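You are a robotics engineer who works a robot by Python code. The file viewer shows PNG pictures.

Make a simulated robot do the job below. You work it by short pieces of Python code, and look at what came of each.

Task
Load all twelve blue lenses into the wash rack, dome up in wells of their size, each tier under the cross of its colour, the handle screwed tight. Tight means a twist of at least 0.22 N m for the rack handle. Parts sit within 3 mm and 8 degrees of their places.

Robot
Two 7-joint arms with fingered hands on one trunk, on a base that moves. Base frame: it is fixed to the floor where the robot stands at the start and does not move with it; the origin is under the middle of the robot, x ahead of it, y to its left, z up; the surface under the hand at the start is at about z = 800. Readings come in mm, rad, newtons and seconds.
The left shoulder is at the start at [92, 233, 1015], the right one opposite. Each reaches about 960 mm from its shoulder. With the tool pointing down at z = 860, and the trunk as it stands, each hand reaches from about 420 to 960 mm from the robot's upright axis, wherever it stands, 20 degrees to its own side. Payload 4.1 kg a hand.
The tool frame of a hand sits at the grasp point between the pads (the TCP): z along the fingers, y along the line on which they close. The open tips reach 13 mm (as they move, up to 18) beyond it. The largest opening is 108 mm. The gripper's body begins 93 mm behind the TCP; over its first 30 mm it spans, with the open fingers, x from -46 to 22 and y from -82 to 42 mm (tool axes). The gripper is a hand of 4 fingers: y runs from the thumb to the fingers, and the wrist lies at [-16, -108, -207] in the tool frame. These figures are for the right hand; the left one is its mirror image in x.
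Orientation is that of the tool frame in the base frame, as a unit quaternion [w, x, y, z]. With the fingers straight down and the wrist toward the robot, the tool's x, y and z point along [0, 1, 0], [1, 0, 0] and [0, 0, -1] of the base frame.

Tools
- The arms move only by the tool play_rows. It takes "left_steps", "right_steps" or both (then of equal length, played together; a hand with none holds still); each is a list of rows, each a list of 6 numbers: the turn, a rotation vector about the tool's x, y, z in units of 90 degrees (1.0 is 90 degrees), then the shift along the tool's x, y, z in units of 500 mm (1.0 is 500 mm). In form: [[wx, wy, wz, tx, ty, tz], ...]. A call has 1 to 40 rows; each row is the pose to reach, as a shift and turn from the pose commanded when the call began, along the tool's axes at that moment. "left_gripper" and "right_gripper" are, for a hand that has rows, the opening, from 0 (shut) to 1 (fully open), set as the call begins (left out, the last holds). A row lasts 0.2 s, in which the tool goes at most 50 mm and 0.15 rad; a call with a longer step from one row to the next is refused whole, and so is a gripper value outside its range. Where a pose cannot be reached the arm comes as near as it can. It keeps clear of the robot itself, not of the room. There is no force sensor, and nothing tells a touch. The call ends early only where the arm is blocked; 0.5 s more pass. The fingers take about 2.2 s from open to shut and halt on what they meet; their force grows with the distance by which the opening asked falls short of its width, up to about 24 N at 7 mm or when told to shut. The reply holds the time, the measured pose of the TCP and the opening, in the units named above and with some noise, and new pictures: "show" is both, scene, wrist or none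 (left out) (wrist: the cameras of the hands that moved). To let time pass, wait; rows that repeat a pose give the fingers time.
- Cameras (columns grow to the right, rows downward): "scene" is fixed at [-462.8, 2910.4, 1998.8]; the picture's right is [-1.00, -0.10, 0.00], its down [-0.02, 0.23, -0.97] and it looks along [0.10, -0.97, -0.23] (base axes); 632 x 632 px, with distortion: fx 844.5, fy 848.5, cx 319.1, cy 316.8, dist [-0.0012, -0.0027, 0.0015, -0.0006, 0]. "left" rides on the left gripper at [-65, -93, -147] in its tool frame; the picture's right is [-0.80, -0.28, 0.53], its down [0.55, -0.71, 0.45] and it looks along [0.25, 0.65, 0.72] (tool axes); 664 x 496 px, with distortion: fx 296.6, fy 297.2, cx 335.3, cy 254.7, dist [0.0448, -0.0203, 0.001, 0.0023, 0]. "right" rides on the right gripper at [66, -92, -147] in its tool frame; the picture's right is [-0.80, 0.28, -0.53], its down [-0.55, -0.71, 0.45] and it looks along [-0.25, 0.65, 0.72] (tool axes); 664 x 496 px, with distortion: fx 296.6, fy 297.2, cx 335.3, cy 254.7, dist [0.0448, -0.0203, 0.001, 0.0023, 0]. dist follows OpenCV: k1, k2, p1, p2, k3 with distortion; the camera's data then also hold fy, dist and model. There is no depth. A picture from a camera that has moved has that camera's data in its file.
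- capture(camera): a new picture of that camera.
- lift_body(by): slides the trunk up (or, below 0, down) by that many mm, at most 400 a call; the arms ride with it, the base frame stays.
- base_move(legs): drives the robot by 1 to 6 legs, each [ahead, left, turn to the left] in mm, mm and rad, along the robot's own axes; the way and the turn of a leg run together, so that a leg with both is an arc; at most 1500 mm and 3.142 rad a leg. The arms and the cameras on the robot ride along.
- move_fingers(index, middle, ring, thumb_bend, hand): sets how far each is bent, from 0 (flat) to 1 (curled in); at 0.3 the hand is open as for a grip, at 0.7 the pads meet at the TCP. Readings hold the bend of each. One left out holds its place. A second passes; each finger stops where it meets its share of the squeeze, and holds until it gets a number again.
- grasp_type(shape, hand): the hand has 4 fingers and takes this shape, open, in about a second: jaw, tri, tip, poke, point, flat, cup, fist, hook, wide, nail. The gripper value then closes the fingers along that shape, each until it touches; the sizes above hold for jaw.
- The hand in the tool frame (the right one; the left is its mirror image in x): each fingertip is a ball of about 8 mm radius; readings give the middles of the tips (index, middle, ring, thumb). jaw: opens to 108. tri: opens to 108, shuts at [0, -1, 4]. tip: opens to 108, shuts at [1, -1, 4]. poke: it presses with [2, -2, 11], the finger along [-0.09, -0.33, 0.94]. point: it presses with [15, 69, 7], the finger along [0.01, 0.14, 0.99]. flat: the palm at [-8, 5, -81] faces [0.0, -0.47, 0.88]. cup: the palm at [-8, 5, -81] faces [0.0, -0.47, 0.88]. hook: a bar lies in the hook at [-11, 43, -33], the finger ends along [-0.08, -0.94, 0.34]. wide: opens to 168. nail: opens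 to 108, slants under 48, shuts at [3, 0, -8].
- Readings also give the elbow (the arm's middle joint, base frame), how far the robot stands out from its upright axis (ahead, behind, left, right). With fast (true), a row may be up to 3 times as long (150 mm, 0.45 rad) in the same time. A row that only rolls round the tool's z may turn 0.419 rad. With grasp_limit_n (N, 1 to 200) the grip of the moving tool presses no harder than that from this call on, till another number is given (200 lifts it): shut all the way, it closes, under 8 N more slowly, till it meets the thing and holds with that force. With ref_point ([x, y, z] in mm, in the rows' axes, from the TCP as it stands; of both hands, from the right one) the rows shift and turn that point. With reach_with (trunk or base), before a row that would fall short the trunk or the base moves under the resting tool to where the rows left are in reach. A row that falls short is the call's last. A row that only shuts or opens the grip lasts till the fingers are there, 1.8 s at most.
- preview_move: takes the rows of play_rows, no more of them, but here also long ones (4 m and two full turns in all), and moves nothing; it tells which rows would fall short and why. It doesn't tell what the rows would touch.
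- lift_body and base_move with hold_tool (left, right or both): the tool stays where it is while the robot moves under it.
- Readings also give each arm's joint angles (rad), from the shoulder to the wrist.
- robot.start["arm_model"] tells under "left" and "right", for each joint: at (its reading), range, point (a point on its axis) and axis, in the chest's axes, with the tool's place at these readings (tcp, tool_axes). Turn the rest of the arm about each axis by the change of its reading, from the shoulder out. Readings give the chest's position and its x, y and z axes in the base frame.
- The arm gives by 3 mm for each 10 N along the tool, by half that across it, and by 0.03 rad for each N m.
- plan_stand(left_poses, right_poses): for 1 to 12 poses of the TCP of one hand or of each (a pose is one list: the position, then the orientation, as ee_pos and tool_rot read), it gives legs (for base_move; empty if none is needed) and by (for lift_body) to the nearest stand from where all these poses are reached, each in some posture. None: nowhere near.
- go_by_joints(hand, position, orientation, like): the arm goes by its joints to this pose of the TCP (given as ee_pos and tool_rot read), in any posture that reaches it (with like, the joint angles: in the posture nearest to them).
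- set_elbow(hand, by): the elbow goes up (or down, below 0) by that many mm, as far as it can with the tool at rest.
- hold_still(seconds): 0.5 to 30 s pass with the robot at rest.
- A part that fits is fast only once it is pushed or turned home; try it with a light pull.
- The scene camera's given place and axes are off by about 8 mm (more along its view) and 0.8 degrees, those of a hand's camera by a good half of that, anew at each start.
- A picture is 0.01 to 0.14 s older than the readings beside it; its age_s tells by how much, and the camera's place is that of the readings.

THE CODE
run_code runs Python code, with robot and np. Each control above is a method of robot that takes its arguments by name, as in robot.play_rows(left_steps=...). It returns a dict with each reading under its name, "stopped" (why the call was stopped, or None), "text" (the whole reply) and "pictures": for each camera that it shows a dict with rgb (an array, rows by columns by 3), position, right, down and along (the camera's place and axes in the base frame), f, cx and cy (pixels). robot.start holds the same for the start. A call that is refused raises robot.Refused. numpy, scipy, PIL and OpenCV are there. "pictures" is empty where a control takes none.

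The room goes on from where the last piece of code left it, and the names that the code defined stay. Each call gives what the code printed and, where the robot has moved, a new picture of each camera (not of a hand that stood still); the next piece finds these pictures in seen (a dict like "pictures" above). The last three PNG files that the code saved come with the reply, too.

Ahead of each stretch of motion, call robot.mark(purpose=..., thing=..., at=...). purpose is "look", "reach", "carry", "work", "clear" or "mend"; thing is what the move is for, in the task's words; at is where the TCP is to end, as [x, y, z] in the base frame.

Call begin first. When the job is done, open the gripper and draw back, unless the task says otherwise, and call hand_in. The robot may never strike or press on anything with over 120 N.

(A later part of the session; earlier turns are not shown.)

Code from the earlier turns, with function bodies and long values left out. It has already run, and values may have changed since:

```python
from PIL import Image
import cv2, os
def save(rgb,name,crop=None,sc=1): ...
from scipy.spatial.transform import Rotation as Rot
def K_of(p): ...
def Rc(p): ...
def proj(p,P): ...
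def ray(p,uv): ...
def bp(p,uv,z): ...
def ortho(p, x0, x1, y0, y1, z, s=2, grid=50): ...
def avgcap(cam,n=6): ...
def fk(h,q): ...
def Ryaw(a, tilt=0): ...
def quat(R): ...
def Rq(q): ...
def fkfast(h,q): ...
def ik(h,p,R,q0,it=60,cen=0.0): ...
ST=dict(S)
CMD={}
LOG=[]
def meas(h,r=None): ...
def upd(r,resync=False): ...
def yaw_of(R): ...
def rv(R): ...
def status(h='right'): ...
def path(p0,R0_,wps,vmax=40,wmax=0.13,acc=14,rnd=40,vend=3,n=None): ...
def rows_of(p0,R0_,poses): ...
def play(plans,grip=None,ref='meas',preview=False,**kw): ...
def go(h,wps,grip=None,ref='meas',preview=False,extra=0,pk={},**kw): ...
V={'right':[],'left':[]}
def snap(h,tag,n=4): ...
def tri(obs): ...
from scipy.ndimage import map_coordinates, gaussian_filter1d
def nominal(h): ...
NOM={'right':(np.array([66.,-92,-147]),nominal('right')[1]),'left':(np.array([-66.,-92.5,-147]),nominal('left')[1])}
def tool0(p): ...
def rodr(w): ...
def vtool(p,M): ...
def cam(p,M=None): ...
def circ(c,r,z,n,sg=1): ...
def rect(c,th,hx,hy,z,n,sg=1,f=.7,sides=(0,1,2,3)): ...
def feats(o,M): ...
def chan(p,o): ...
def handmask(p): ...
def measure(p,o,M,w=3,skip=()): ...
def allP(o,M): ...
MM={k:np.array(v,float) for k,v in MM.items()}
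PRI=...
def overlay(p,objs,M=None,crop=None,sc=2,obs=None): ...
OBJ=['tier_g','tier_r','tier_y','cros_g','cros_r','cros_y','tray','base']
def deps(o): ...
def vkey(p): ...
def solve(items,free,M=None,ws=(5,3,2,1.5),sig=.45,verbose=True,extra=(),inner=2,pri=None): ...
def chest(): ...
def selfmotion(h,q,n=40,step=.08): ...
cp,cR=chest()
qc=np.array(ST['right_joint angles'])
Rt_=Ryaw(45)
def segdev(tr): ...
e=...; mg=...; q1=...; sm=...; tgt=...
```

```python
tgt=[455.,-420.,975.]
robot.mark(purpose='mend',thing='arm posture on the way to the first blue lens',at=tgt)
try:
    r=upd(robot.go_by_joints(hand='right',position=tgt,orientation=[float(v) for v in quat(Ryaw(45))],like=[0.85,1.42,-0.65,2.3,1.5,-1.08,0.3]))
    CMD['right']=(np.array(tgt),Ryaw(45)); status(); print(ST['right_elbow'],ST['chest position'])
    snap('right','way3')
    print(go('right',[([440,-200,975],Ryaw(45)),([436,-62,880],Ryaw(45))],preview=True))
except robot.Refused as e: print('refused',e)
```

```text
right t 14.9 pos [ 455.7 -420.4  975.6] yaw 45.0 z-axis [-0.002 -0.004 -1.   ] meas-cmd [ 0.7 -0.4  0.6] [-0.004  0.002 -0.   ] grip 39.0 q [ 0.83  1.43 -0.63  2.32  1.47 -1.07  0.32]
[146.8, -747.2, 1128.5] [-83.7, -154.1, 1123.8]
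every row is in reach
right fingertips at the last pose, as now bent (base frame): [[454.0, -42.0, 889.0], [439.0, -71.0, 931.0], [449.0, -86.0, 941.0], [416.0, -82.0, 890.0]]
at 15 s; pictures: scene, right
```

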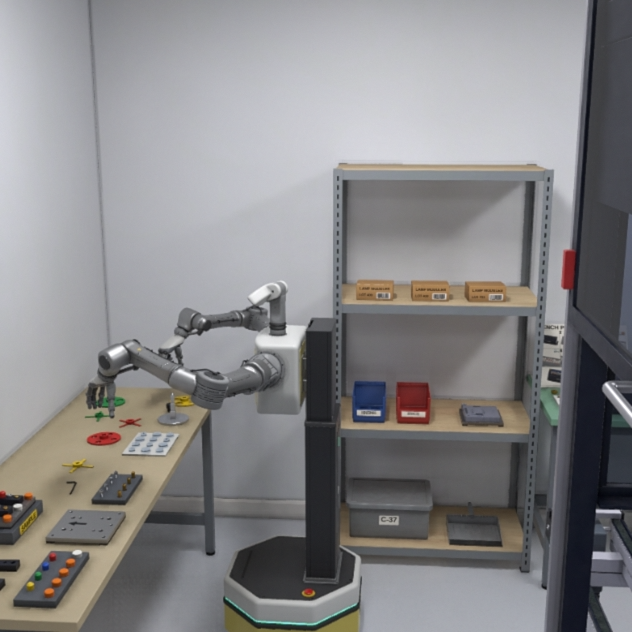

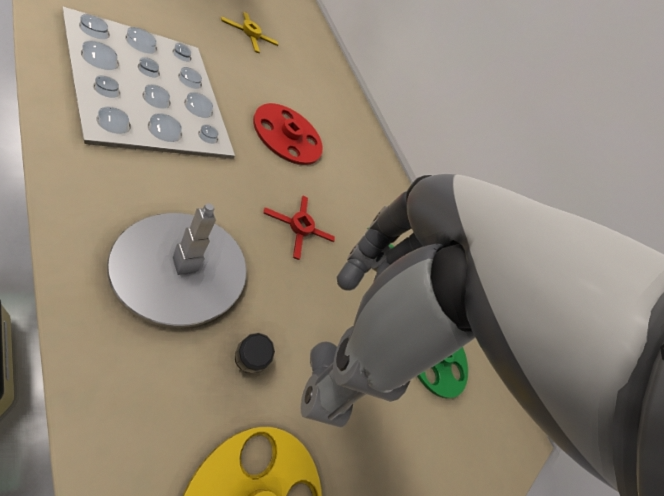

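```python
def sgo(h,wps,**kw):
    t=go(h,wps,preview=True,**{k:v for k,v in kw.items() if k in('ref','pk','extra')})
    if not t.startswith('every row'): print('NOT PLAYED:',t); raise RuntimeError('out of reach')
    return go(h,wps,**kw)
robot.mark(purpose='reach',thing='first medium blue lens',at=[436,-62,850])
sgo('right',[([445,-200,975],Ryaw(45)),([436,-62,850],Ryaw(45))],pk=dict(rnd=70)); status(); print(ST['right_elbow'],ST['right_fingertips'])
snap('right','tray1'); snap('left','park3')
save(V['right'][-1]['rgb'],'a.png',(100,150,450,496),4)
save(V['left'][-1]['rgb'],'b.png',(400,0,664,250),4)
```

```text
right t 17.9 pos [433.1 -61.6 850.7] yaw 44.8 z-axis [ 0.    -0.004 -1.   ] meas-cmd [-2.2 -0.5  0. ] [-0.008  0.001 -0.004] grip 39.0 q [ 1.06  0.47 -1.19  2.13  0.66 -1.39  0.96]
[338.9, -479.2, 976.5] [[0.7, 27.3, -7.9], [-9.6, -4.0, -50.9], [-26.9, -6.8, -60.0], [-1.1, -27.8, -8.6]]
at 18 s; pictures: scene, right, a.png, b.png
```

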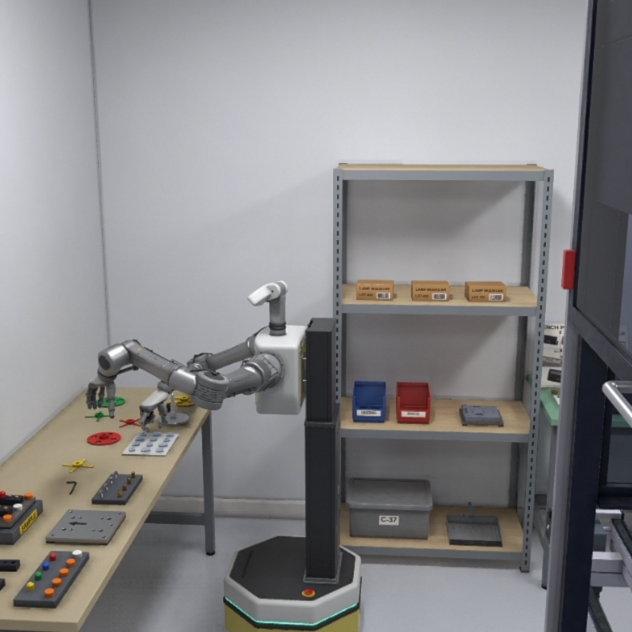

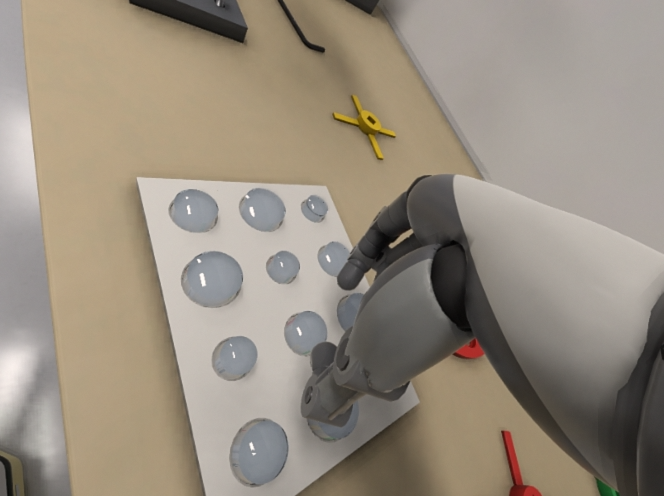

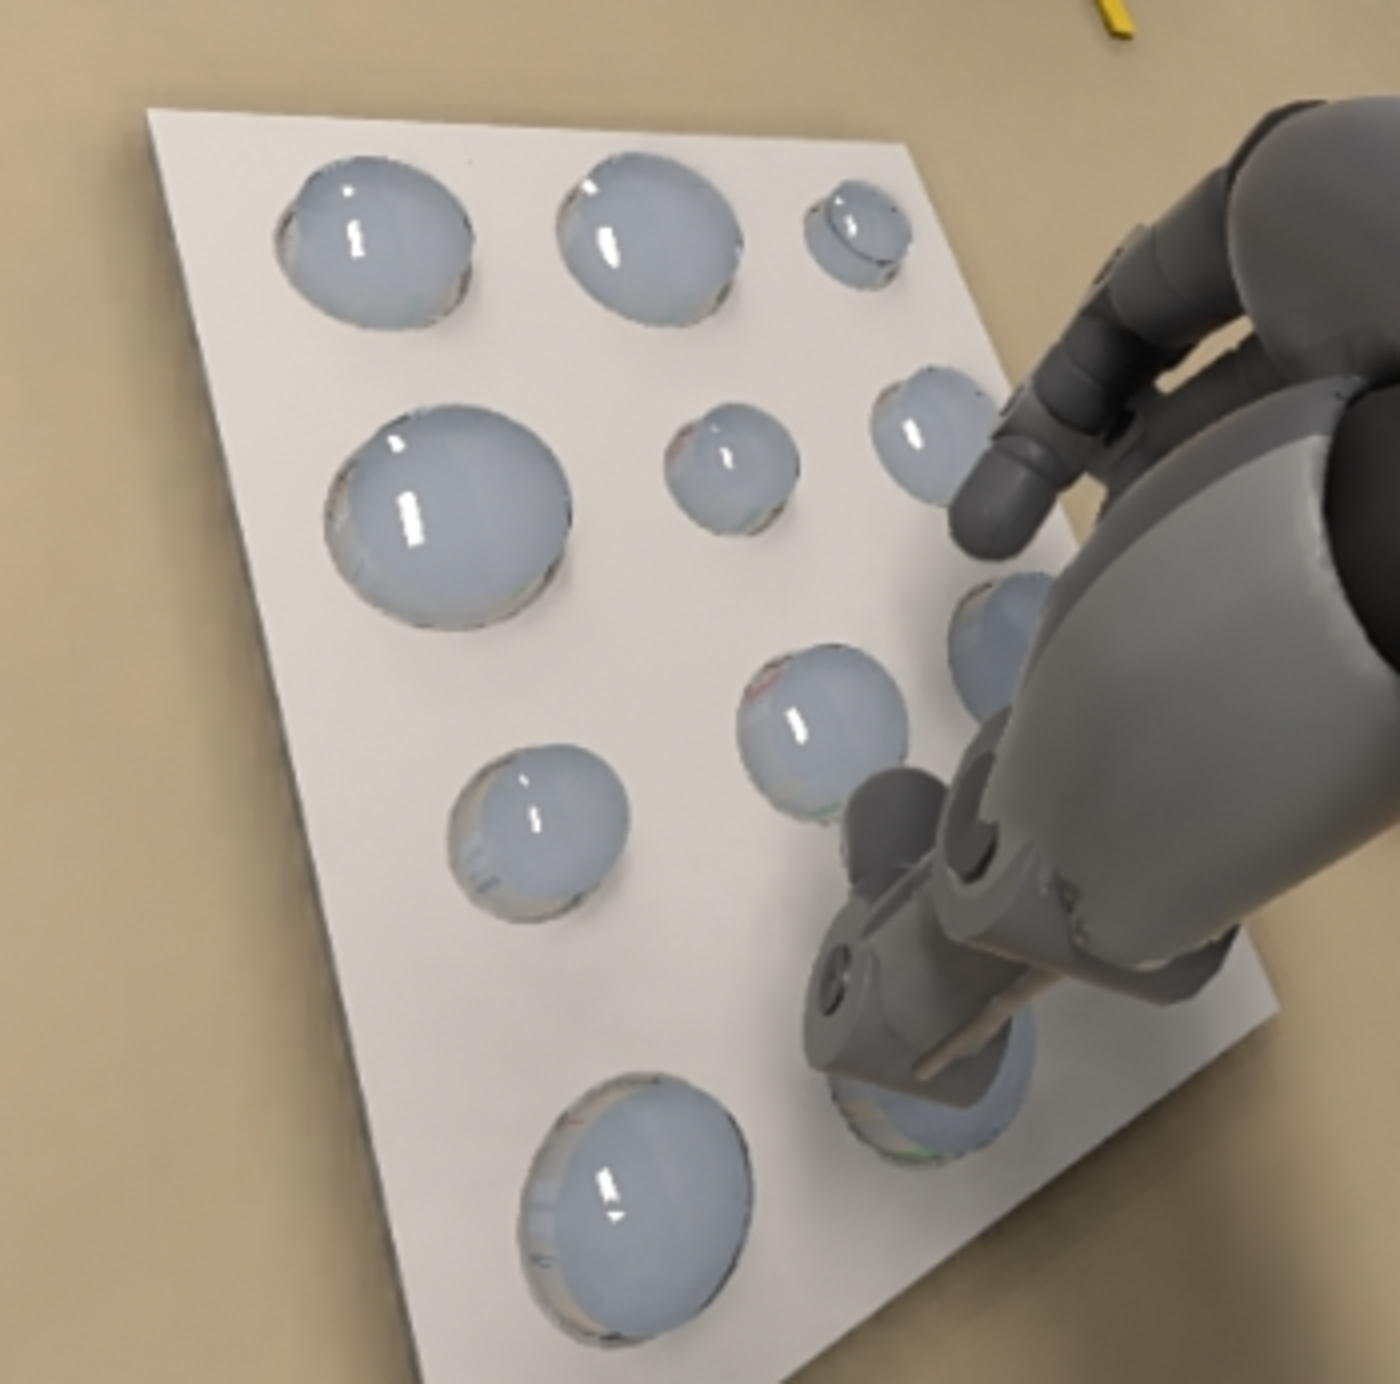

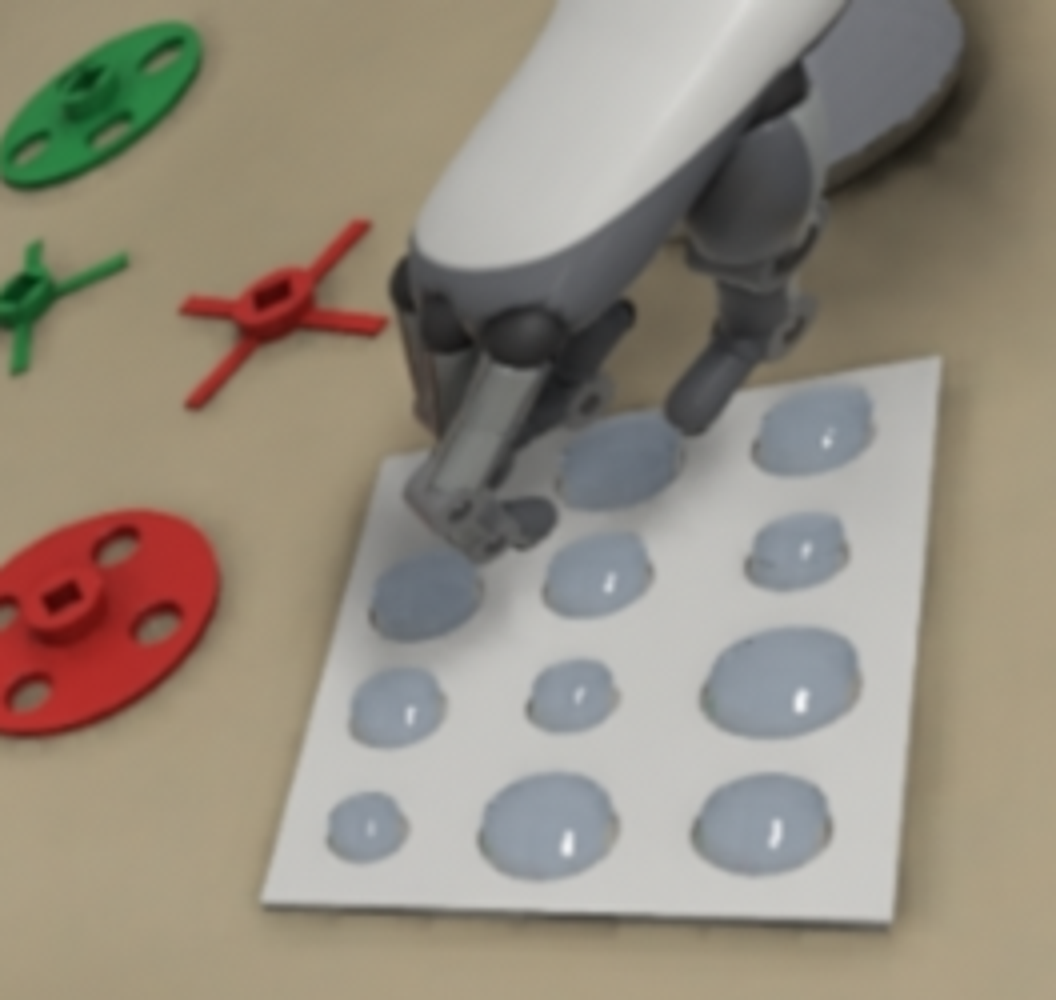

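```python
p=avgcap('right',16); V['right'][-1]['rgb']=p['rgb']
def zoom(p,c,r,sc,gam=1):
    im=Image.fromarray(p['rgb']).crop((int(c[0]-r),int(c[1]-r),int(c[0]+r),int(c[1]+r))).resize((2*r*sc,2*r*sc),Image.LANCZOS)
    return np.array(im)
def stretch(a,lo,hi): return np.clip((a.astype(float)-lo)/(hi-lo)*255,0,255).astype(np.uint8)
a=np.vstack([np.hstack([zoom(p,(234,358),32,10),zoom(p,(314,208),16,20)]),np.hstack([zoom(p,(194,211),32,10),zoom(p,(283,267),20,16)])])
save(stretch(a,70,230),'a.png')
q=V['right'][-2]
save(stretch(np.array(Image.fromarray(q['rgb']).crop((70,10,230,150)).resize((1440,1260),Image.LANCZOS)),70,230),'b.png')
```

```text
at 18 s; pictures: a.png, b.png
```

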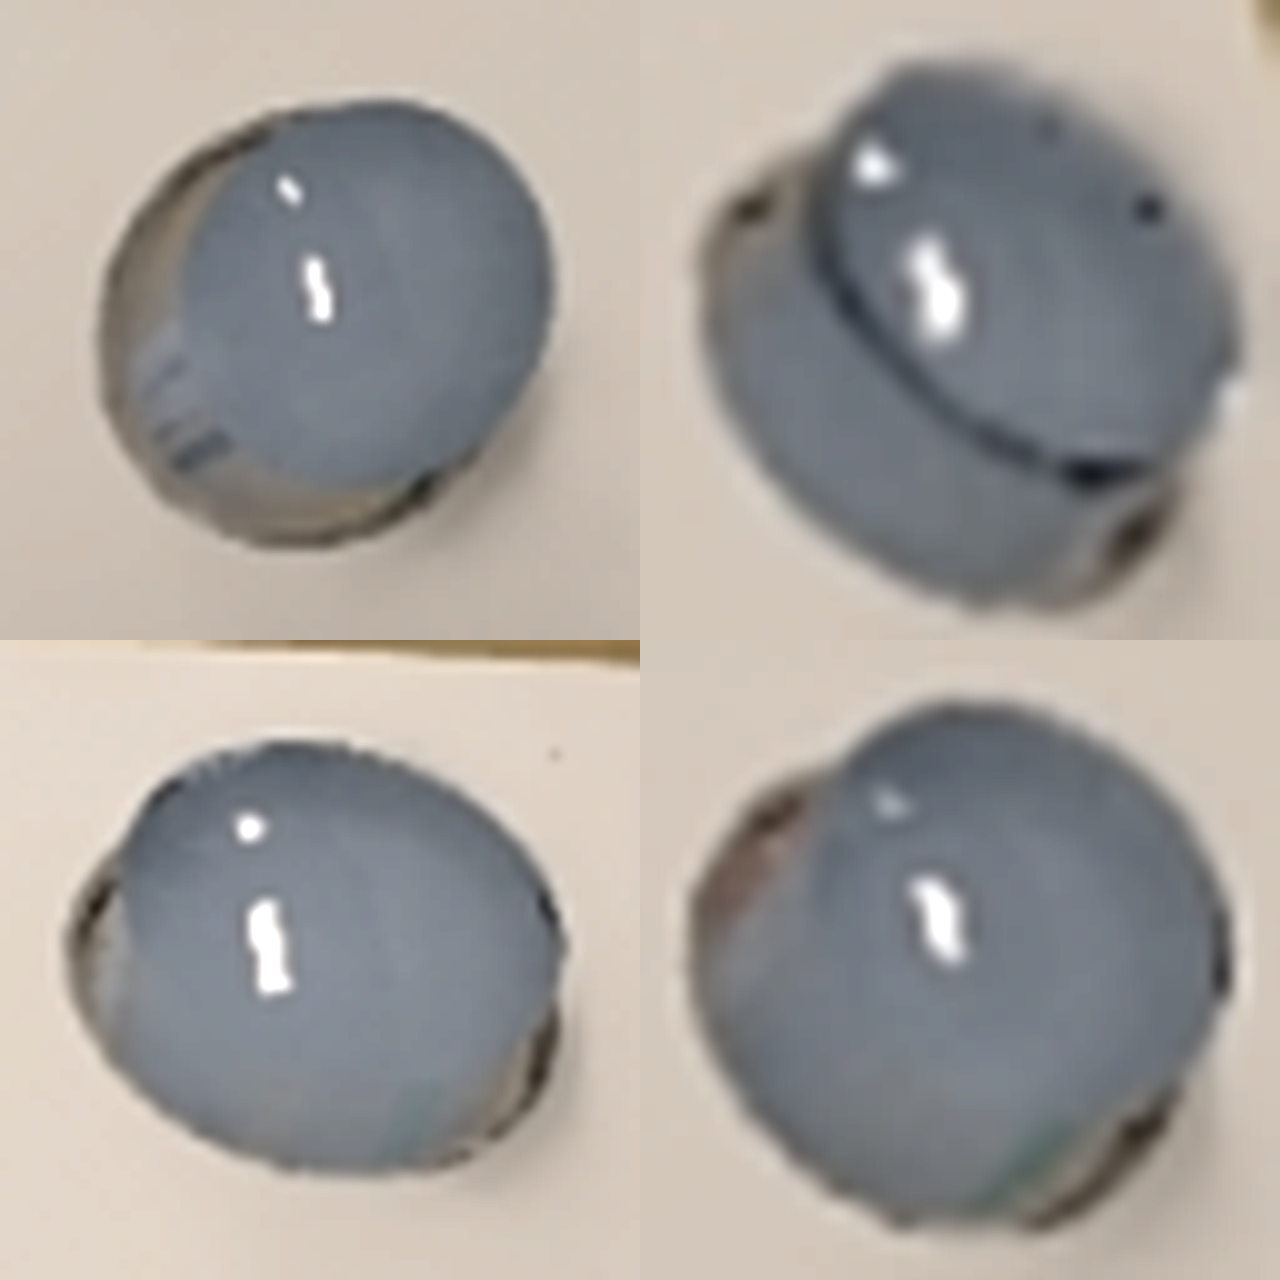

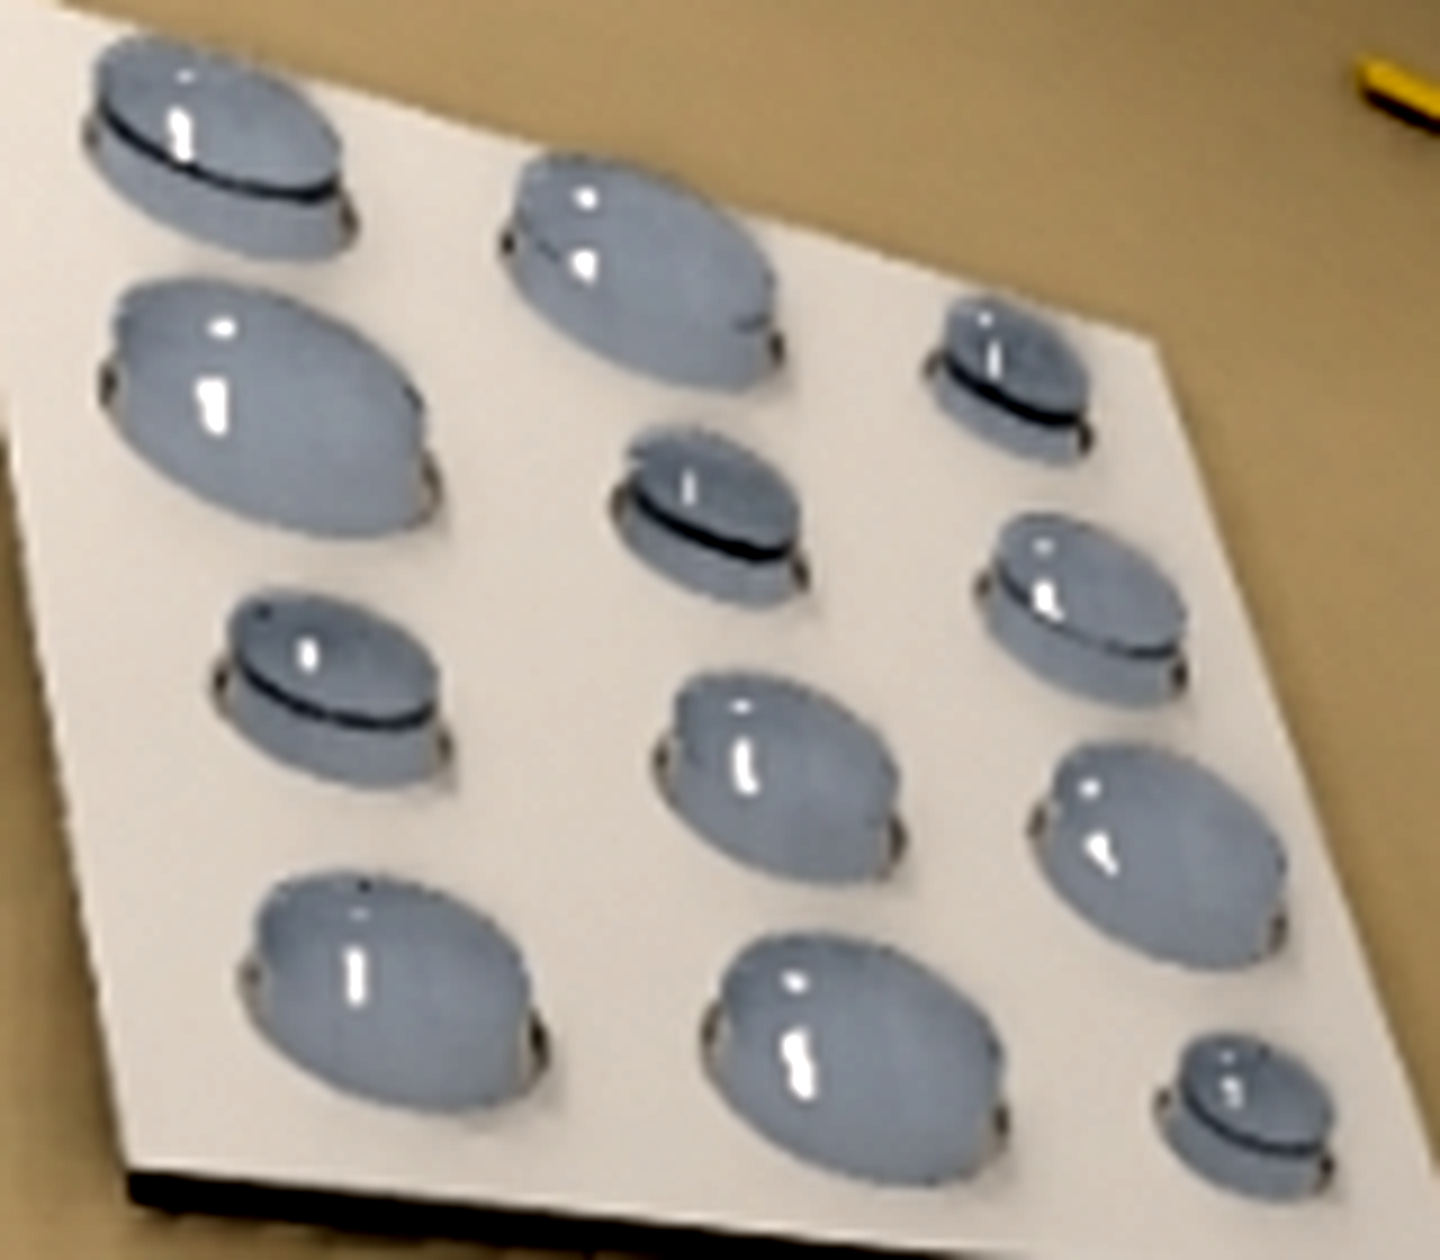

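```python
_feats0,_measure0,_deps0=feats,measure,deps
NA=36; FR=np.array([1,1,.92,.84,.72,.6,.4])   # j=0: bottom edge, j=1: rim top, then the dome
def lensP(c,r,hr,sag,Rm=None):
    """c: middle of the rim's top circle; hr: rim height"""
    a=np.arange(NA)*2*np.pi/NA; N=np.c_[np.cos(a),np.sin(a),np.zeros(NA)]
    Rs=(r*r+sag*sag)/(2*sag); z=np.sqrt(Rs**2-(FR*r)**2)-(Rs-sag); z[0]=-hr
    P=N[:,None,:]*(FR*r)[None,:,None]+z[None,:,None]*np.array([0,0,1.])
    P=P.reshape(-1,3)
    if Rm is not None: P=P@Rm.T
    return P+c,N
SZ={(0,0):'g',(0,1):'y',(0,2):'r',(0,3):'g',(1,0):'y',(1,1):'r',(1,2):'g',(1,3):'y',(2,0):'r',(2,1):'g',(2,2):'y',(2,3):'r'}
def feats(o,M):
    if o.startswith('lens'):
        c=o[5]; rl,rp,zr,sag=M['L'+c]; x,y=M[o][:2]; zt=M['z0'][0]+M['tray'][5]
        P,N=lensP(np.array([x,y,zt+zr]),rl,zr,sag); Pp,Np=circ((x,y),rp,zt,NA)
        return [('lens',P,N,0),('pocket',Pp,Np,0)]
    return _feats0(o,M)
def deps(o):
    if o.startswith('lens'): return [o,'z0','tray','L'+o[5]]
    return _deps0(o)
def edge(ch,uv,n,w,gmin=4,outer=False):
    t=np.arange(-w-2,w+2.01,.25); tt=np.array([-n[1],n[0]]); s=0
    for dd in (-.7,0,.7):
        xy=uv+t[:,None]*n+dd*tt; s=s+map_coordinates(ch,[xy[:,1],xy[:,0]],order=1,mode='nearest')/3
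    g=-gaussian_filter1d(s,2.4,order=1,mode='nearest')*4
    k=np.argmax(g*np.exp(-.5*(t/(w*.9))**2))
    while 0<k<len(t)-1 and (g[k+1]>g[k] or g[k-1]>g[k]): k+=1 if g[k+1]>g[k] else -1
    if k<=2 or k>=len(t)-3 or abs(t[k])>w or g[k]<gmin: return None
    d=.5*(g[k-1]-g[k+1])/(g[k-1]-2*g[k]+g[k+1]-1e-9); return uv+(t[k]+.25*d)*n
def imnormal(q,P,N,up=np.array([0,0,1.])):
    uv=proj(q,P); tg_=proj(q,P+.1*np.cross(up,N))-uv; n=np.c_[tg_[:,1],-tg_[:,0]]; n/=np.linalg.norm(n,axis=1,keepdims=True)+1e-12
    return uv,n*np.sign(np.sum(n*(proj(q,P+.1*N)-uv),1))[:,None]
def handmask2(p):
    if 'hm2' in p: return p['hm2']
    im=cv2.GaussianBlur(p['rgb'].astype(np.float32),(0,0),.7); mx=im.max(2); mn=im.min(2)
    grey=(((mx-mn)<.13*mx+4)&(im[...,2]-im[...,0]<7)&(mx<150))|(mx<45)
    poly=np.zeros(grey.shape,np.uint8); pts=np.array([[664,150],[420,160],[325,225],[325,290],[300,340],[275,440],[300,470],[370,450],[430,410],[520,496],[664,496]])
    if p['hand']=='left': pts[:,0]=668-pts[:,0]
    cv2.fillPoly(poly,[pts.astype(np.int32)],1)
    m=cv2.morphologyEx((grey&(poly>0)).astype(np.uint8),cv2.MORPH_OPEN,np.ones((5,5)))
    p['hm2']=cv2.dilate(cv2.morphologyEx(m,cv2.MORPH_CLOSE,np.ones((5,5))),np.ones((7,7)))>0; return p['hm2']
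def measure(p,o,M,w=3,skip=()):
    if not o.startswith('lens'): return _measure0(p,o,M,w,skip)
    q=cam(p,M); ch=-p['rgb'][...,0].astype(np.float32); hm=handmask2(p); (_,P,N,_),(_,Pp,Np,_)=feats(o,M); nj=len(FR)
    v=Pp.mean(0)-q['position']; v=v[:2]/np.linalg.norm(v[:2]); far=N[:,:2]@v; out=[]
    uv1,n1=imnormal(q,P[1::nj],N); uvp,np_=imnormal(q,Pp,Np); U=proj(q,P).reshape(NA,nj,2)
    for i in range(NA):
        if far[i]>.25:
            j=1+np.argmax(U[i,1:]@n1[i]); uv,n,idx=U[i,j],n1[i],i*nj+j
            if (uv-uvp[i])@n<1: continue
        elif far[i]<.0: uv,n,idx=uvp[i],np_[i],NA*nj+i
        else: continue
        if not(6<uv[0]<657 and 6<uv[1]<489) or hm[int(uv[1]+.5),int(uv[0]+.5)]: continue
        e=edge(ch,uv,n,w)
        if e is not None: out.append((idx,*e,*n))
    return np.array(out).reshape(-1,5)
MM.update({'Lr':np.array([10,12,6,2.5]),'Lg':np.array([13,15,6,3.]),'Ly':np.array([16,18,6,3.5])})
LN=[]
tx,ty,tth=MM['tray'][:3]; ca,sa=np.cos(np.radians(tth)),np.sin(np.radians(tth))
for (i,j),c in SZ.items():
    dx,dy=(i-1)*52,(1.5-j)*52; o='lens_%s%d%d'%(c,i,j); MM[o]=np.array([tx+ca*dx-sa*dy,ty+sa*dx+ca*dy]); LN.append(o)
for c in 'rgy': PRI['L'+c]=(MM['L'+c].copy(),[2,2,3,1.])
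VR=V['right']
ITEMS=[(p,o) for p in VR+V['left'][:4] for o in OBJ]
solve([(p,o) for p in VR[-2:] for o in OBJ],['views'],ws=(4,2),verbose=2)
LI=[(p,o) for p in VR[3:] for o in LN]
solve(LI,LN+['Lr','Lg','Ly'],ws=(4,3),verbose=0)
obs=solve(ITEMS+LI,OBJ+LN+['Lr','Lg','Ly','mount_right','mount_left','z0','T','X','Wg','Wr','Wy','bias','views'],ws=(2,1.5,1.5),verbose=2)
def ovobs(p,obs,crop,sc,M=None):
    M=M or MM; im=overlay(p,[allP(o,M)[d[:,0].astype(int)] for pp,o,d in obs if pp is p],M,crop,sc)
    for pp,o,d in obs:
        if pp is p:
            for u in (d[:,1:3]+.5-crop[:2])*sc-.5: cv2.circle(im,(int(round(u[0])),int(round(u[1]))),1,(255,0,255),-1)
    return im
save(ovobs(VR[-1],obs,(130,170,400,496),4.5),'a.png')
```

```text
n 481 med|r| 0.16 rms 0.34
   v_right_way3 [-1.42  0.38  0.19 -0.21  1.   -0.03] +- [0.11 0.1  0.13 0.27 0.45 0.23]
   v_right_tray1 [-0.86  0.27 -0.15 -0.24  0.22  0.8 ] +- [0.08 0.11 0.12 0.43 0.56 0.43]
n 4684 med|r| 0.11 rms 0.26
   tier_g [ 752.01 -496.74  -14.84] +- [0.56 0.55 0.14]
   tier_r [635.26 -75.3  -56.73] +- [0.44 0.46 0.09]
   tier_y [ 434.19 -536.16   25.75] +- [0.49 0.49 0.13]
   cros_g [ 740.85 -322.93  -31.31] +- [0.5 0.5 0.1]
   cros_r [ 588.8  -256.45   16.95] +- [0.43 0.45 0.08]
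   cros_y [641.46 183.92  40.37] +- [0.5  0.51 0.11]
   tray [436.93 -35.27   0.62  81.11 107.17   5.54] +- [0.42 0.46 0.06 0.07 0.11 0.3 ]
   base [ 422.6  -301.98   63.07   10.35] +- [0.42 0.45 0.07 0.38]
   lens_g00 [384.5   42.29] +- [0.44 0.49]
   lens_y01 [385.05  -9.74] +- [0.43 0.48]
   lens_r02 [385.75 -61.75] +- [0.42 0.47]
   lens_g03 [ 386.12 -113.7 ] +- [0.41 0.45]
   lens_y10 [436.44  42.87] +- [0.45 0.49]
   lens_r11 [437.04  -9.04] +- [0.43 0.47]
   lens_g12 [437.49 -61.04] +- [0.42 0.46]
   lens_y13 [ 438.01 -112.99] +- [0.42 0.46]
   lens_r20 [488.34  43.52] +- [0.45 0.48]
   lens_g21 [488.88  -8.49] +- [0.44 0.47]
   lens_y22 [489.41 -60.48] +- [0.43 0.47]
   lens_r23 [ 490.04 -112.41] +- [0.43 0.46]
   Lr [11.12 12.81  8.63  2.5 ] +- [0.12 0.06 0.19 1.  ]
   Lg [13.92 15.76  9.09  3.  ] +- [0.11 0.05 0.18 1.  ]
   Ly [16.8  18.76  9.22  3.5 ] +- [0.14 0.07 0.2  1.  ]
   mount_right [-1.57  0.89 -0.48 -1.97 -2.02 -7.57] +- [0.46 0.48 1.74 0.58 0.46 0.81]
   mount_left [ 1.64  1.72  0.86 -3.47 -3.92  4.33] +- [0.54 0.55 1.75 0.85 0.66 0.88]
   z0 [800.19] +- [1.74]
   T [ 4.93 18.48 63.52 17.16 42.4 ] +- [0.27 0.28 0.07 0.1  0.05]
   X [ 2.37 11.38 57.33  4.44 17.1 ] +- [0.29 0.28 0.1  0.06 0.07]
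   Wg [13.79 10.3 ] +- [0.1  0.09]
   Wr [11.09  8.41] +- [0.06 0.06]
   Wy [16.62  6.32] +- [0.08 0.08]
   bias [0.14 0.31] +- [0.03 0.03]
   v_right_start [-0.2  -0.01 -0.32 -0.26  0.05 -0.32] +- [0.26 0.26 0.21 0.53 0.59 0.39]
   v_right_lift [ 0.2   0.1   0.2   0.29 -0.39  0.09] +- [0.29 0.29 0.25 0.54 0.6  0.39]
   v_right_base [ 0.   -0.08  0.43  0.48 -0.74  0.59] +- [0.3  0.3  0.3  0.53 0.59 0.42]
   v_right_way1 [-0.15  0.31 -0.35  0.15 -0.    0.37] +- [0.21 0.21 0.2  0.5  0.53 0.38]
   v_right_way2 [ 0.95 -0.48  0.08 -0.97 -0.08 -0.86] +- [0.22 0.22 0.21 0.42 0.51 0.38]
   v_right_way3 [-0.73  0.23  0.11 -0.12  0.17 -0.39] +- [0.25 0.25 0.2  0.45 0.49 0.37]
   v_right_tray1 [ 0.06 -0.08 -0.14 -0.18  0.33  0.67] +- [0.29 0.28 0.24 0.51 0.58 0.47]
   v_left_start [-0.26  0.28  0.09  0.06  0.1  -0.81] +- [0.28 0.28 0.26 0.62 0.72 0.51]
   v_left_lift [ 0.15  0.29 -0.53  0.8  -0.02 -0.2 ] +- [0.3  0.3  0.28 0.62 0.68 0.5 ]
   v_left_base [ 0.03 -0.36  0.49 -0.1  -0.36  0.71] +- [0.3  0.29 0.27 0.58 0.66 0.49]
   v_left_park [-0.05 -0.2  -0.06 -0.43  0.76  0.21] +- [0.37 0.37 0.28 0.63 0.71 0.49]
at 18 s; pictures: a.png
```

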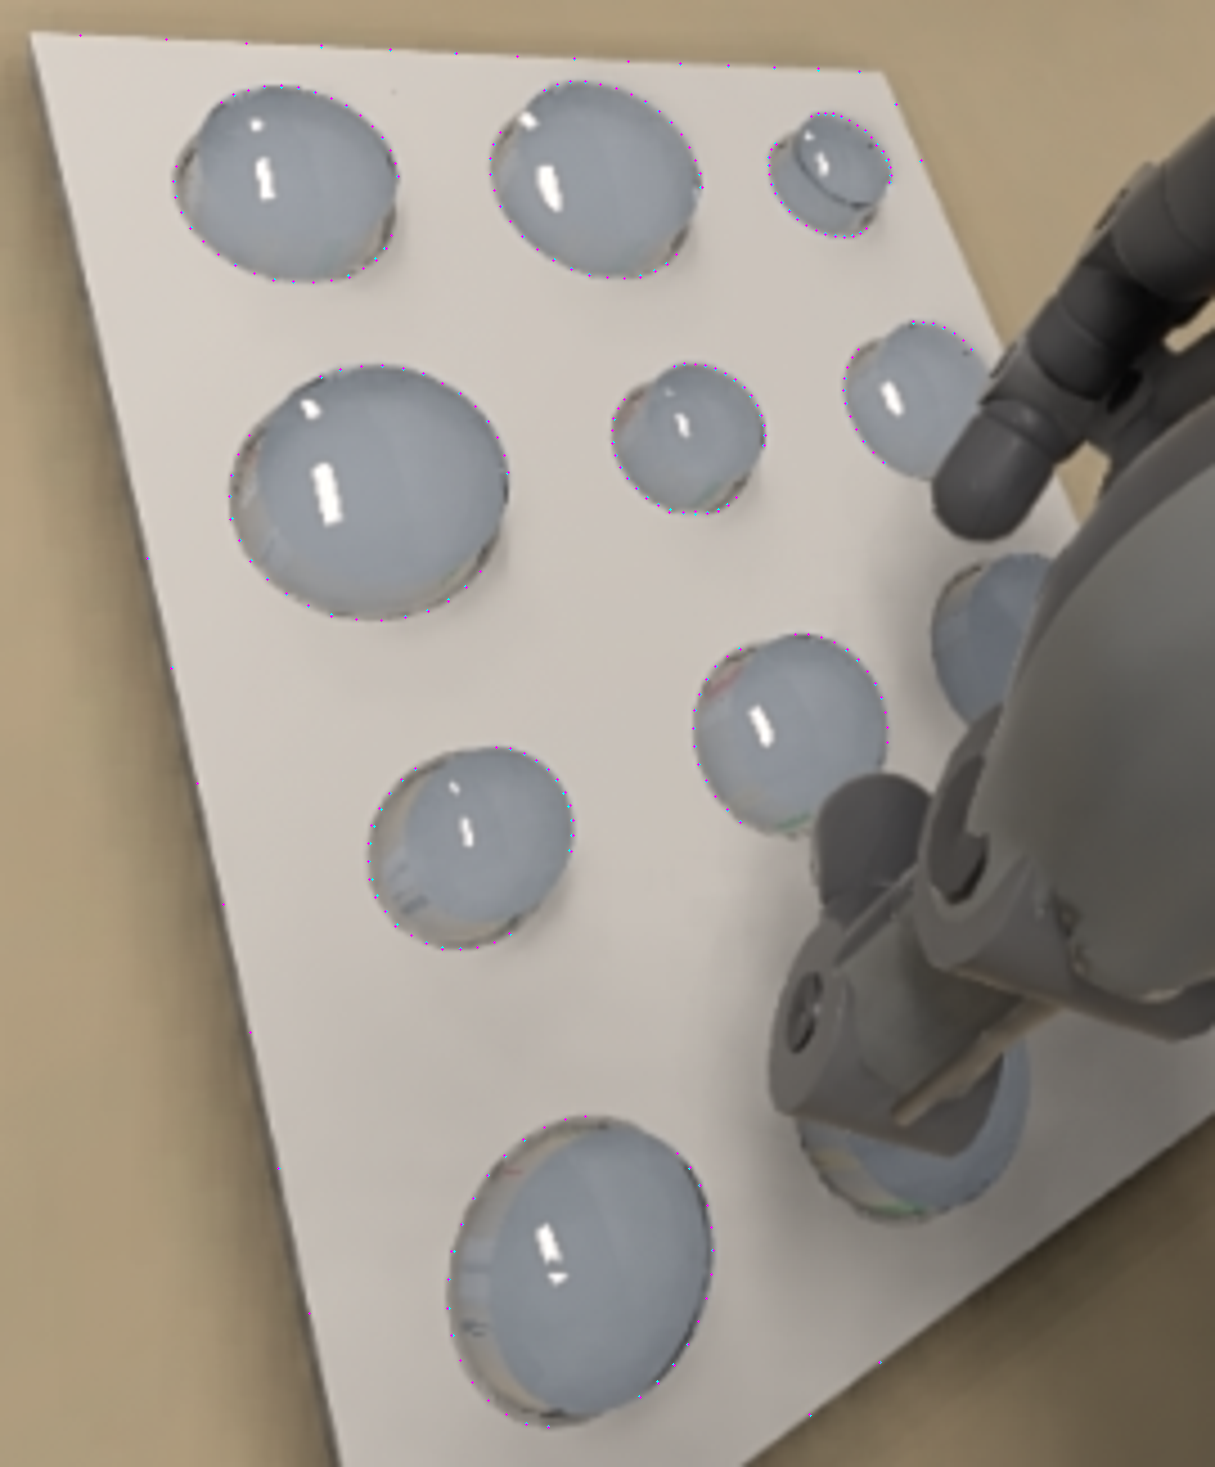

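```python
def ballP(q,c,r,n=40):
    d=c-q['position']; D=np.linalg.norm(d); d/=D; u=np.cross(d,[0,0,1.]); u/=np.linalg.norm(u); v=np.cross(d,u); a=np.arange(n)*2*np.pi/n
    return c-d*r*r/D+r*np.sqrt(1-r*r/D/D)*(np.outer(np.cos(a),u)+np.outer(np.sin(a),v))
def tipsP(p,q=None,r=8):
    t,R=vtool(p,MM); q=q or cam(p); return [ballP(q,t+R@c,r) for c in p['tips']]
p=VR[-1]
save(overlay(p,tipsP(p),crop=(290,230,410,390),sc=8),'a.png')
p=VR[3]
save(overlay(p,tipsP(p),crop=(270,200,420,480),sc=5),'b.png')
pl=V['left'][-1]; solve([(pl,o) for o in ['tier_r','tier_g','cros_r','cros_g','cros_y','tray']],['views'],ws=(3,2),verbose=2)
save(overlay(pl,tipsP(VR[-1],cam(pl)),crop=(480,30,630,170),sc=8),'c.png')
```

```text
n 426 med|r| 0.16 rms 0.43
   v_left_park3 [-0.49 -0.28 -0.21 -0.47  1.85  0.4 ] +- [0.2  0.13 0.2  0.32 0.53 0.29]
at 18 s; pictures: a.png, b.png, c.png
```

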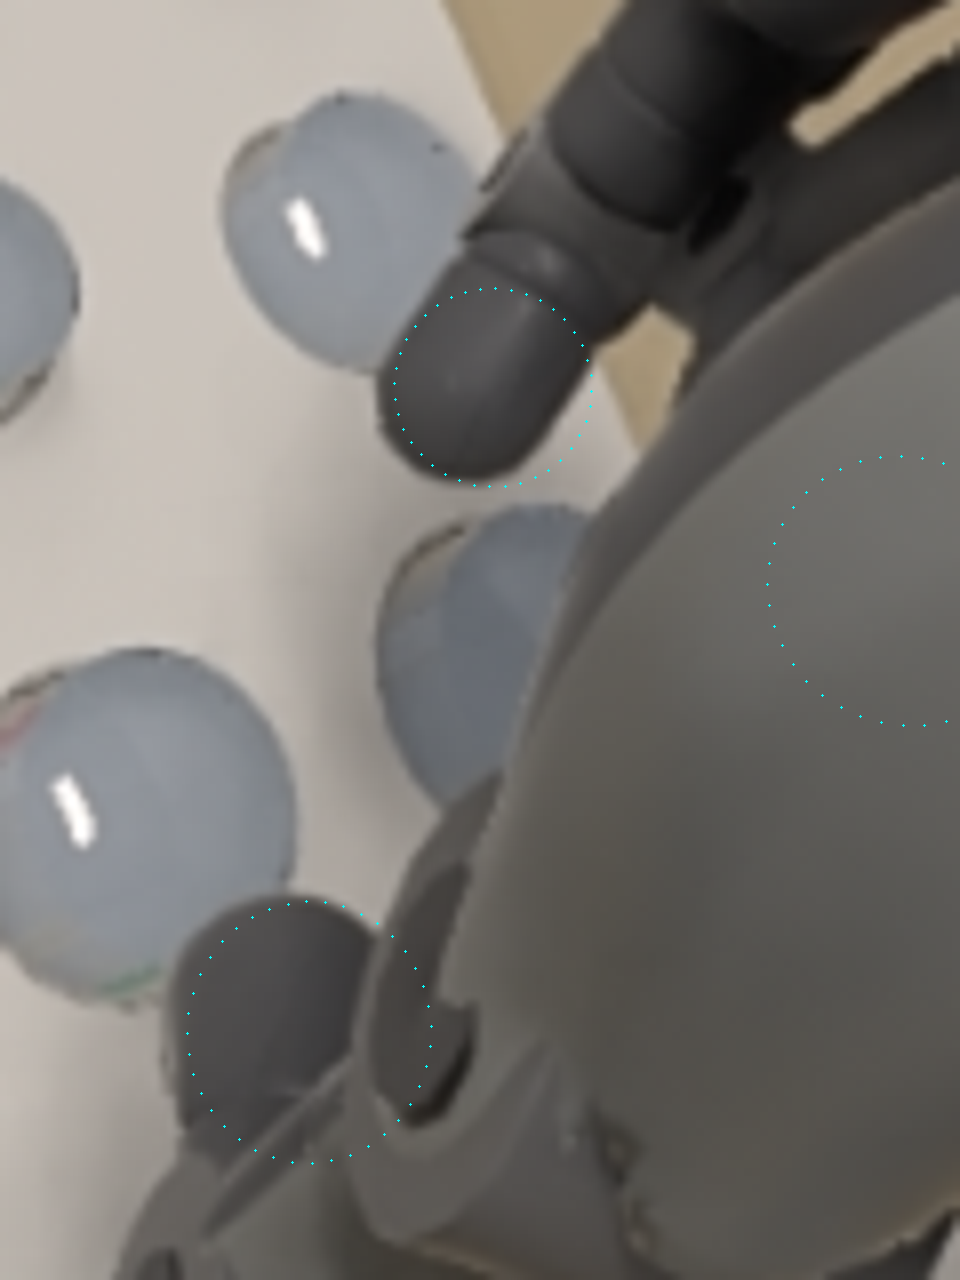

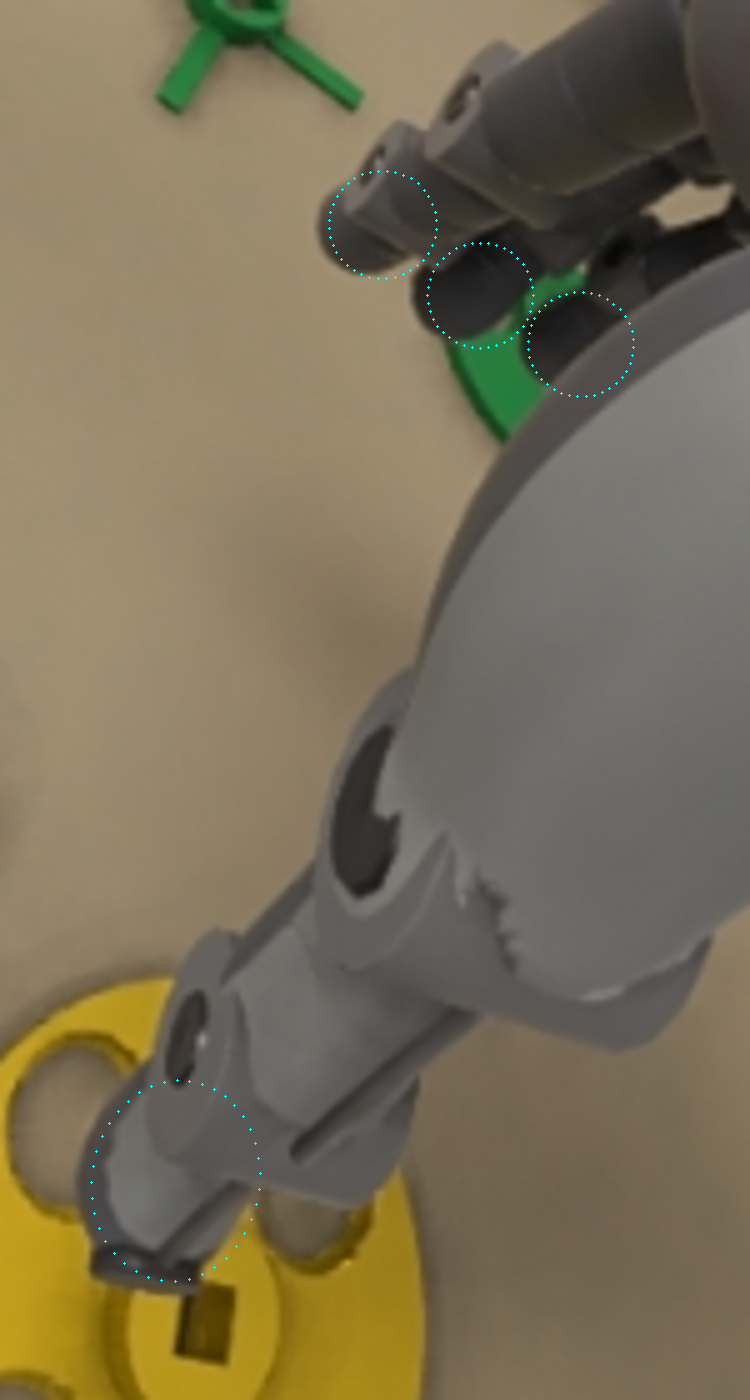

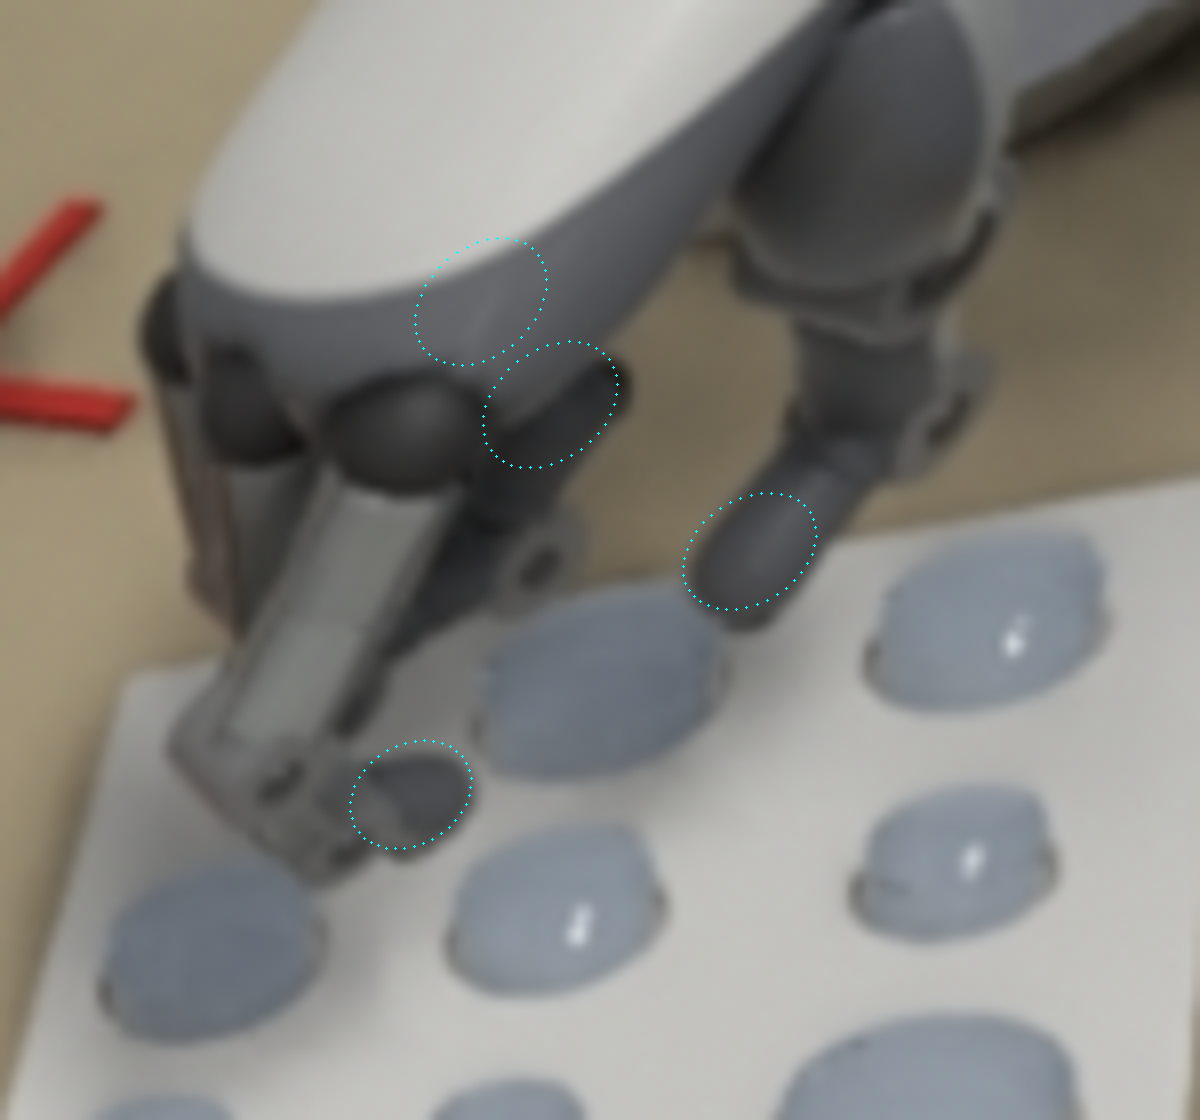

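```python
def toolcam(h,M=None):
    M=M or MM; tn,Rn=NOM[h]; m=M['mount_'+h]; q=dict(V[h][0]); q['position']=tn+m[:3]; q['right'],q['down'],q['along']=(rodr(m[3:]*1e-3)@Rn).T; return q
TIPUV=proj(toolcam('right'),[0,0,-8.])+[-2.9,-.3]
EXTRA=[(['mount_right'],lambda M:(proj(toolcam('right',M),[0,0,-8.])-TIPUV)/.5)]
ALLF=OBJ+LN+['Lr','Lg','Ly','mount_right','mount_left','z0','T','X','Wg','Wr','Wy','bias','views']
obs=solve(ITEMS+LI,ALLF,ws=(1.5,),verbose=0,extra=EXTRA,inner=3)
for k in ['mount_right','mount_left','z0','tray','lens_g12','tier_g','base']+[vkey(p) for p in VR]: print(k,np.round(MM[k],2))
print(proj(toolcam('right'),[0,0,-8.])-TIPUV, vtool(VR[-1],MM)[0], meas('right')[0])
```

```text
mount_right [-2.19  0.53 -2.45 -2.26 -2.08 -7.5 ]
mount_left [ 1.13  1.89 -1.2  -3.39 -3.92  4.32]
z0 [802.07]
tray [436.98 -35.85   0.63  81.14 107.2    5.56]
lens_g12 [437.54 -61.63]
tier_g [ 752.18 -497.46  -14.85]
base [ 422.64 -302.61   63.08   10.37]
v_right_start [-0.01 -0.   -0.32 -0.24 -0.11 -0.35]
v_right_lift [ 0.32  0.11  0.24  0.32 -0.59  0.06]
v_right_base [ 0.1  -0.08  0.44  0.47 -0.87  0.5 ]
v_right_way1 [-0.05  0.35 -0.38  0.13  0.    0.35]
v_right_way2 [ 0.81 -0.44  0.06 -1.07  0.04 -0.81]
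v_right_way3 [-0.96  0.22  0.08 -0.26  0.26 -0.36]
v_right_tray1 [-0.14 -0.01 -0.19 -0.28  0.45  0.75]
[0.37136857 0.33368002] [433.35727438 -62.13257684 850.87727139] [433.1 -61.6 850.7]
at 18 s; pictures: none, as the robot has not moved
```

```python
def refpose(h,ref):
    if isinstance(ref,tuple): return ref
    if ref=='vis': return vtool(V[h][-1],MM)
    return meas(h) if ref=='meas' else CMD[h]
def play(plans,grip=None,ref='meas',preview=False,**kw):
    a={}; N=max(len(v) for v in plans.values()); rows={}
    for h,poses in plans.items():
        p0,R0_=refpose(h,ref)
        poses=list(poses)+[poses[-1]]*(N-len(poses)); rows[h]=rows_of(p0,R0_,poses); a[h+'_steps']=rows[h]
    if preview: return robot.preview_move(**a)['text']
    for h,g in (grip or {}).items(): a[h+'_gripper']=float(g)
    r=robot.play_rows(**a,**kw); upd(r)
    for h in plans:
        pc,Rc_=CMD[h]; w=np.array(rows[h][-1])
        CMD[h]=(pc+Rc_@w[3:]*500, Rc_@Rot.from_rotvec(w[:3]*np.pi/2).as_matrix())
        if r.get('stopped'): CMD[h]=meas(h)
    LOG.append({k:v for k,v in r.items() if k!='pictures'}); return r
def go(h,wps,grip=None,ref='meas',preview=False,extra=0,pk={},**kw):
    poses=path(*refpose(h,ref),wps,**pk); poses+= [poses[-1]]*extra
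    return play({h:poses},None if grip is None else {h:grip},ref,preview,**kw)
def setgrip(h,g,**kw):
    return upd(robot.play_rows(**{h+'_steps':[[0.]*6],h+'_gripper':float(g)},**kw))
STATIC=set(OBJ+LN)
def loc(h,tag,objs=None,ws=(4,2,1.5),n=4):
    p=snap(h,tag+'_%d'%len(V[h]),n); it=[(p,o) for o in (objs or STATIC)]
    ob=solve(it,['views'],ws=ws,verbose=0); p['obs']=ob; t,R=vtool(p,MM)
    print(tag,'vis pos',np.round(t,2),'yaw %.2f'%yaw_of(R),'z-axis',np.round(R[:,2],4),'d',np.round(MM[vkey(p)],1),'n',sum(len(o[2]) for o in ob)); return p
ZT=lambda: MM['z0'][0]+MM['tray'][5]
c=MM['lens_g12']; Rg=Ryaw(45); tg_=np.array([c[0],c[1],ZT()-0.5])-Rg@[.5,-.2,0]
robot.mark(purpose='reach',thing='first medium blue lens',at=[float(v) for v in tg_])
sgo('right',[(tg_+[0,0,20],Rg),(tg_,Rg)],ref='vis',pk=dict(vmax=14,acc=6,vend=2,rnd=10)); status(); print(tg_,ST['right_fingertips'])
p=loc('right','down'); pl=snap('left','p4')
save(overlay(p,tipsP(p),crop=(270,230,410,400),sc=7),'a.png'); save(pl['rgb'],'b.png',(480,50,630,190),7)
```

```text
right t 19.4 pos [439.9 -60.3 807.9] yaw 44.9 z-axis [-0.001  0.007 -1.   ] meas-cmd [-0.2  0.2  0.9] [-0.001  0.003 -0.005] grip 39.4 q [ 1.    0.46 -1.24  2.06  0.58 -1.3   0.94]
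[438.03514853 -61.84438579 807.13417016] [[0.7, 27.3, -7.9], [-9.6, -4.0, -50.9], [-26.9, -6.8, -60.0], [-1.1, -27.8, -8.6]]
down vis pos [439.39 -60.29 808.29] yaw 44.91 z-axis [-0.0008  0.0053 -1.    ] d [-0.4  0.4  0.1 -1.  -0.7 -0. ] n 344
at 19 s; pictures: scene, right, a.png, b.png
```

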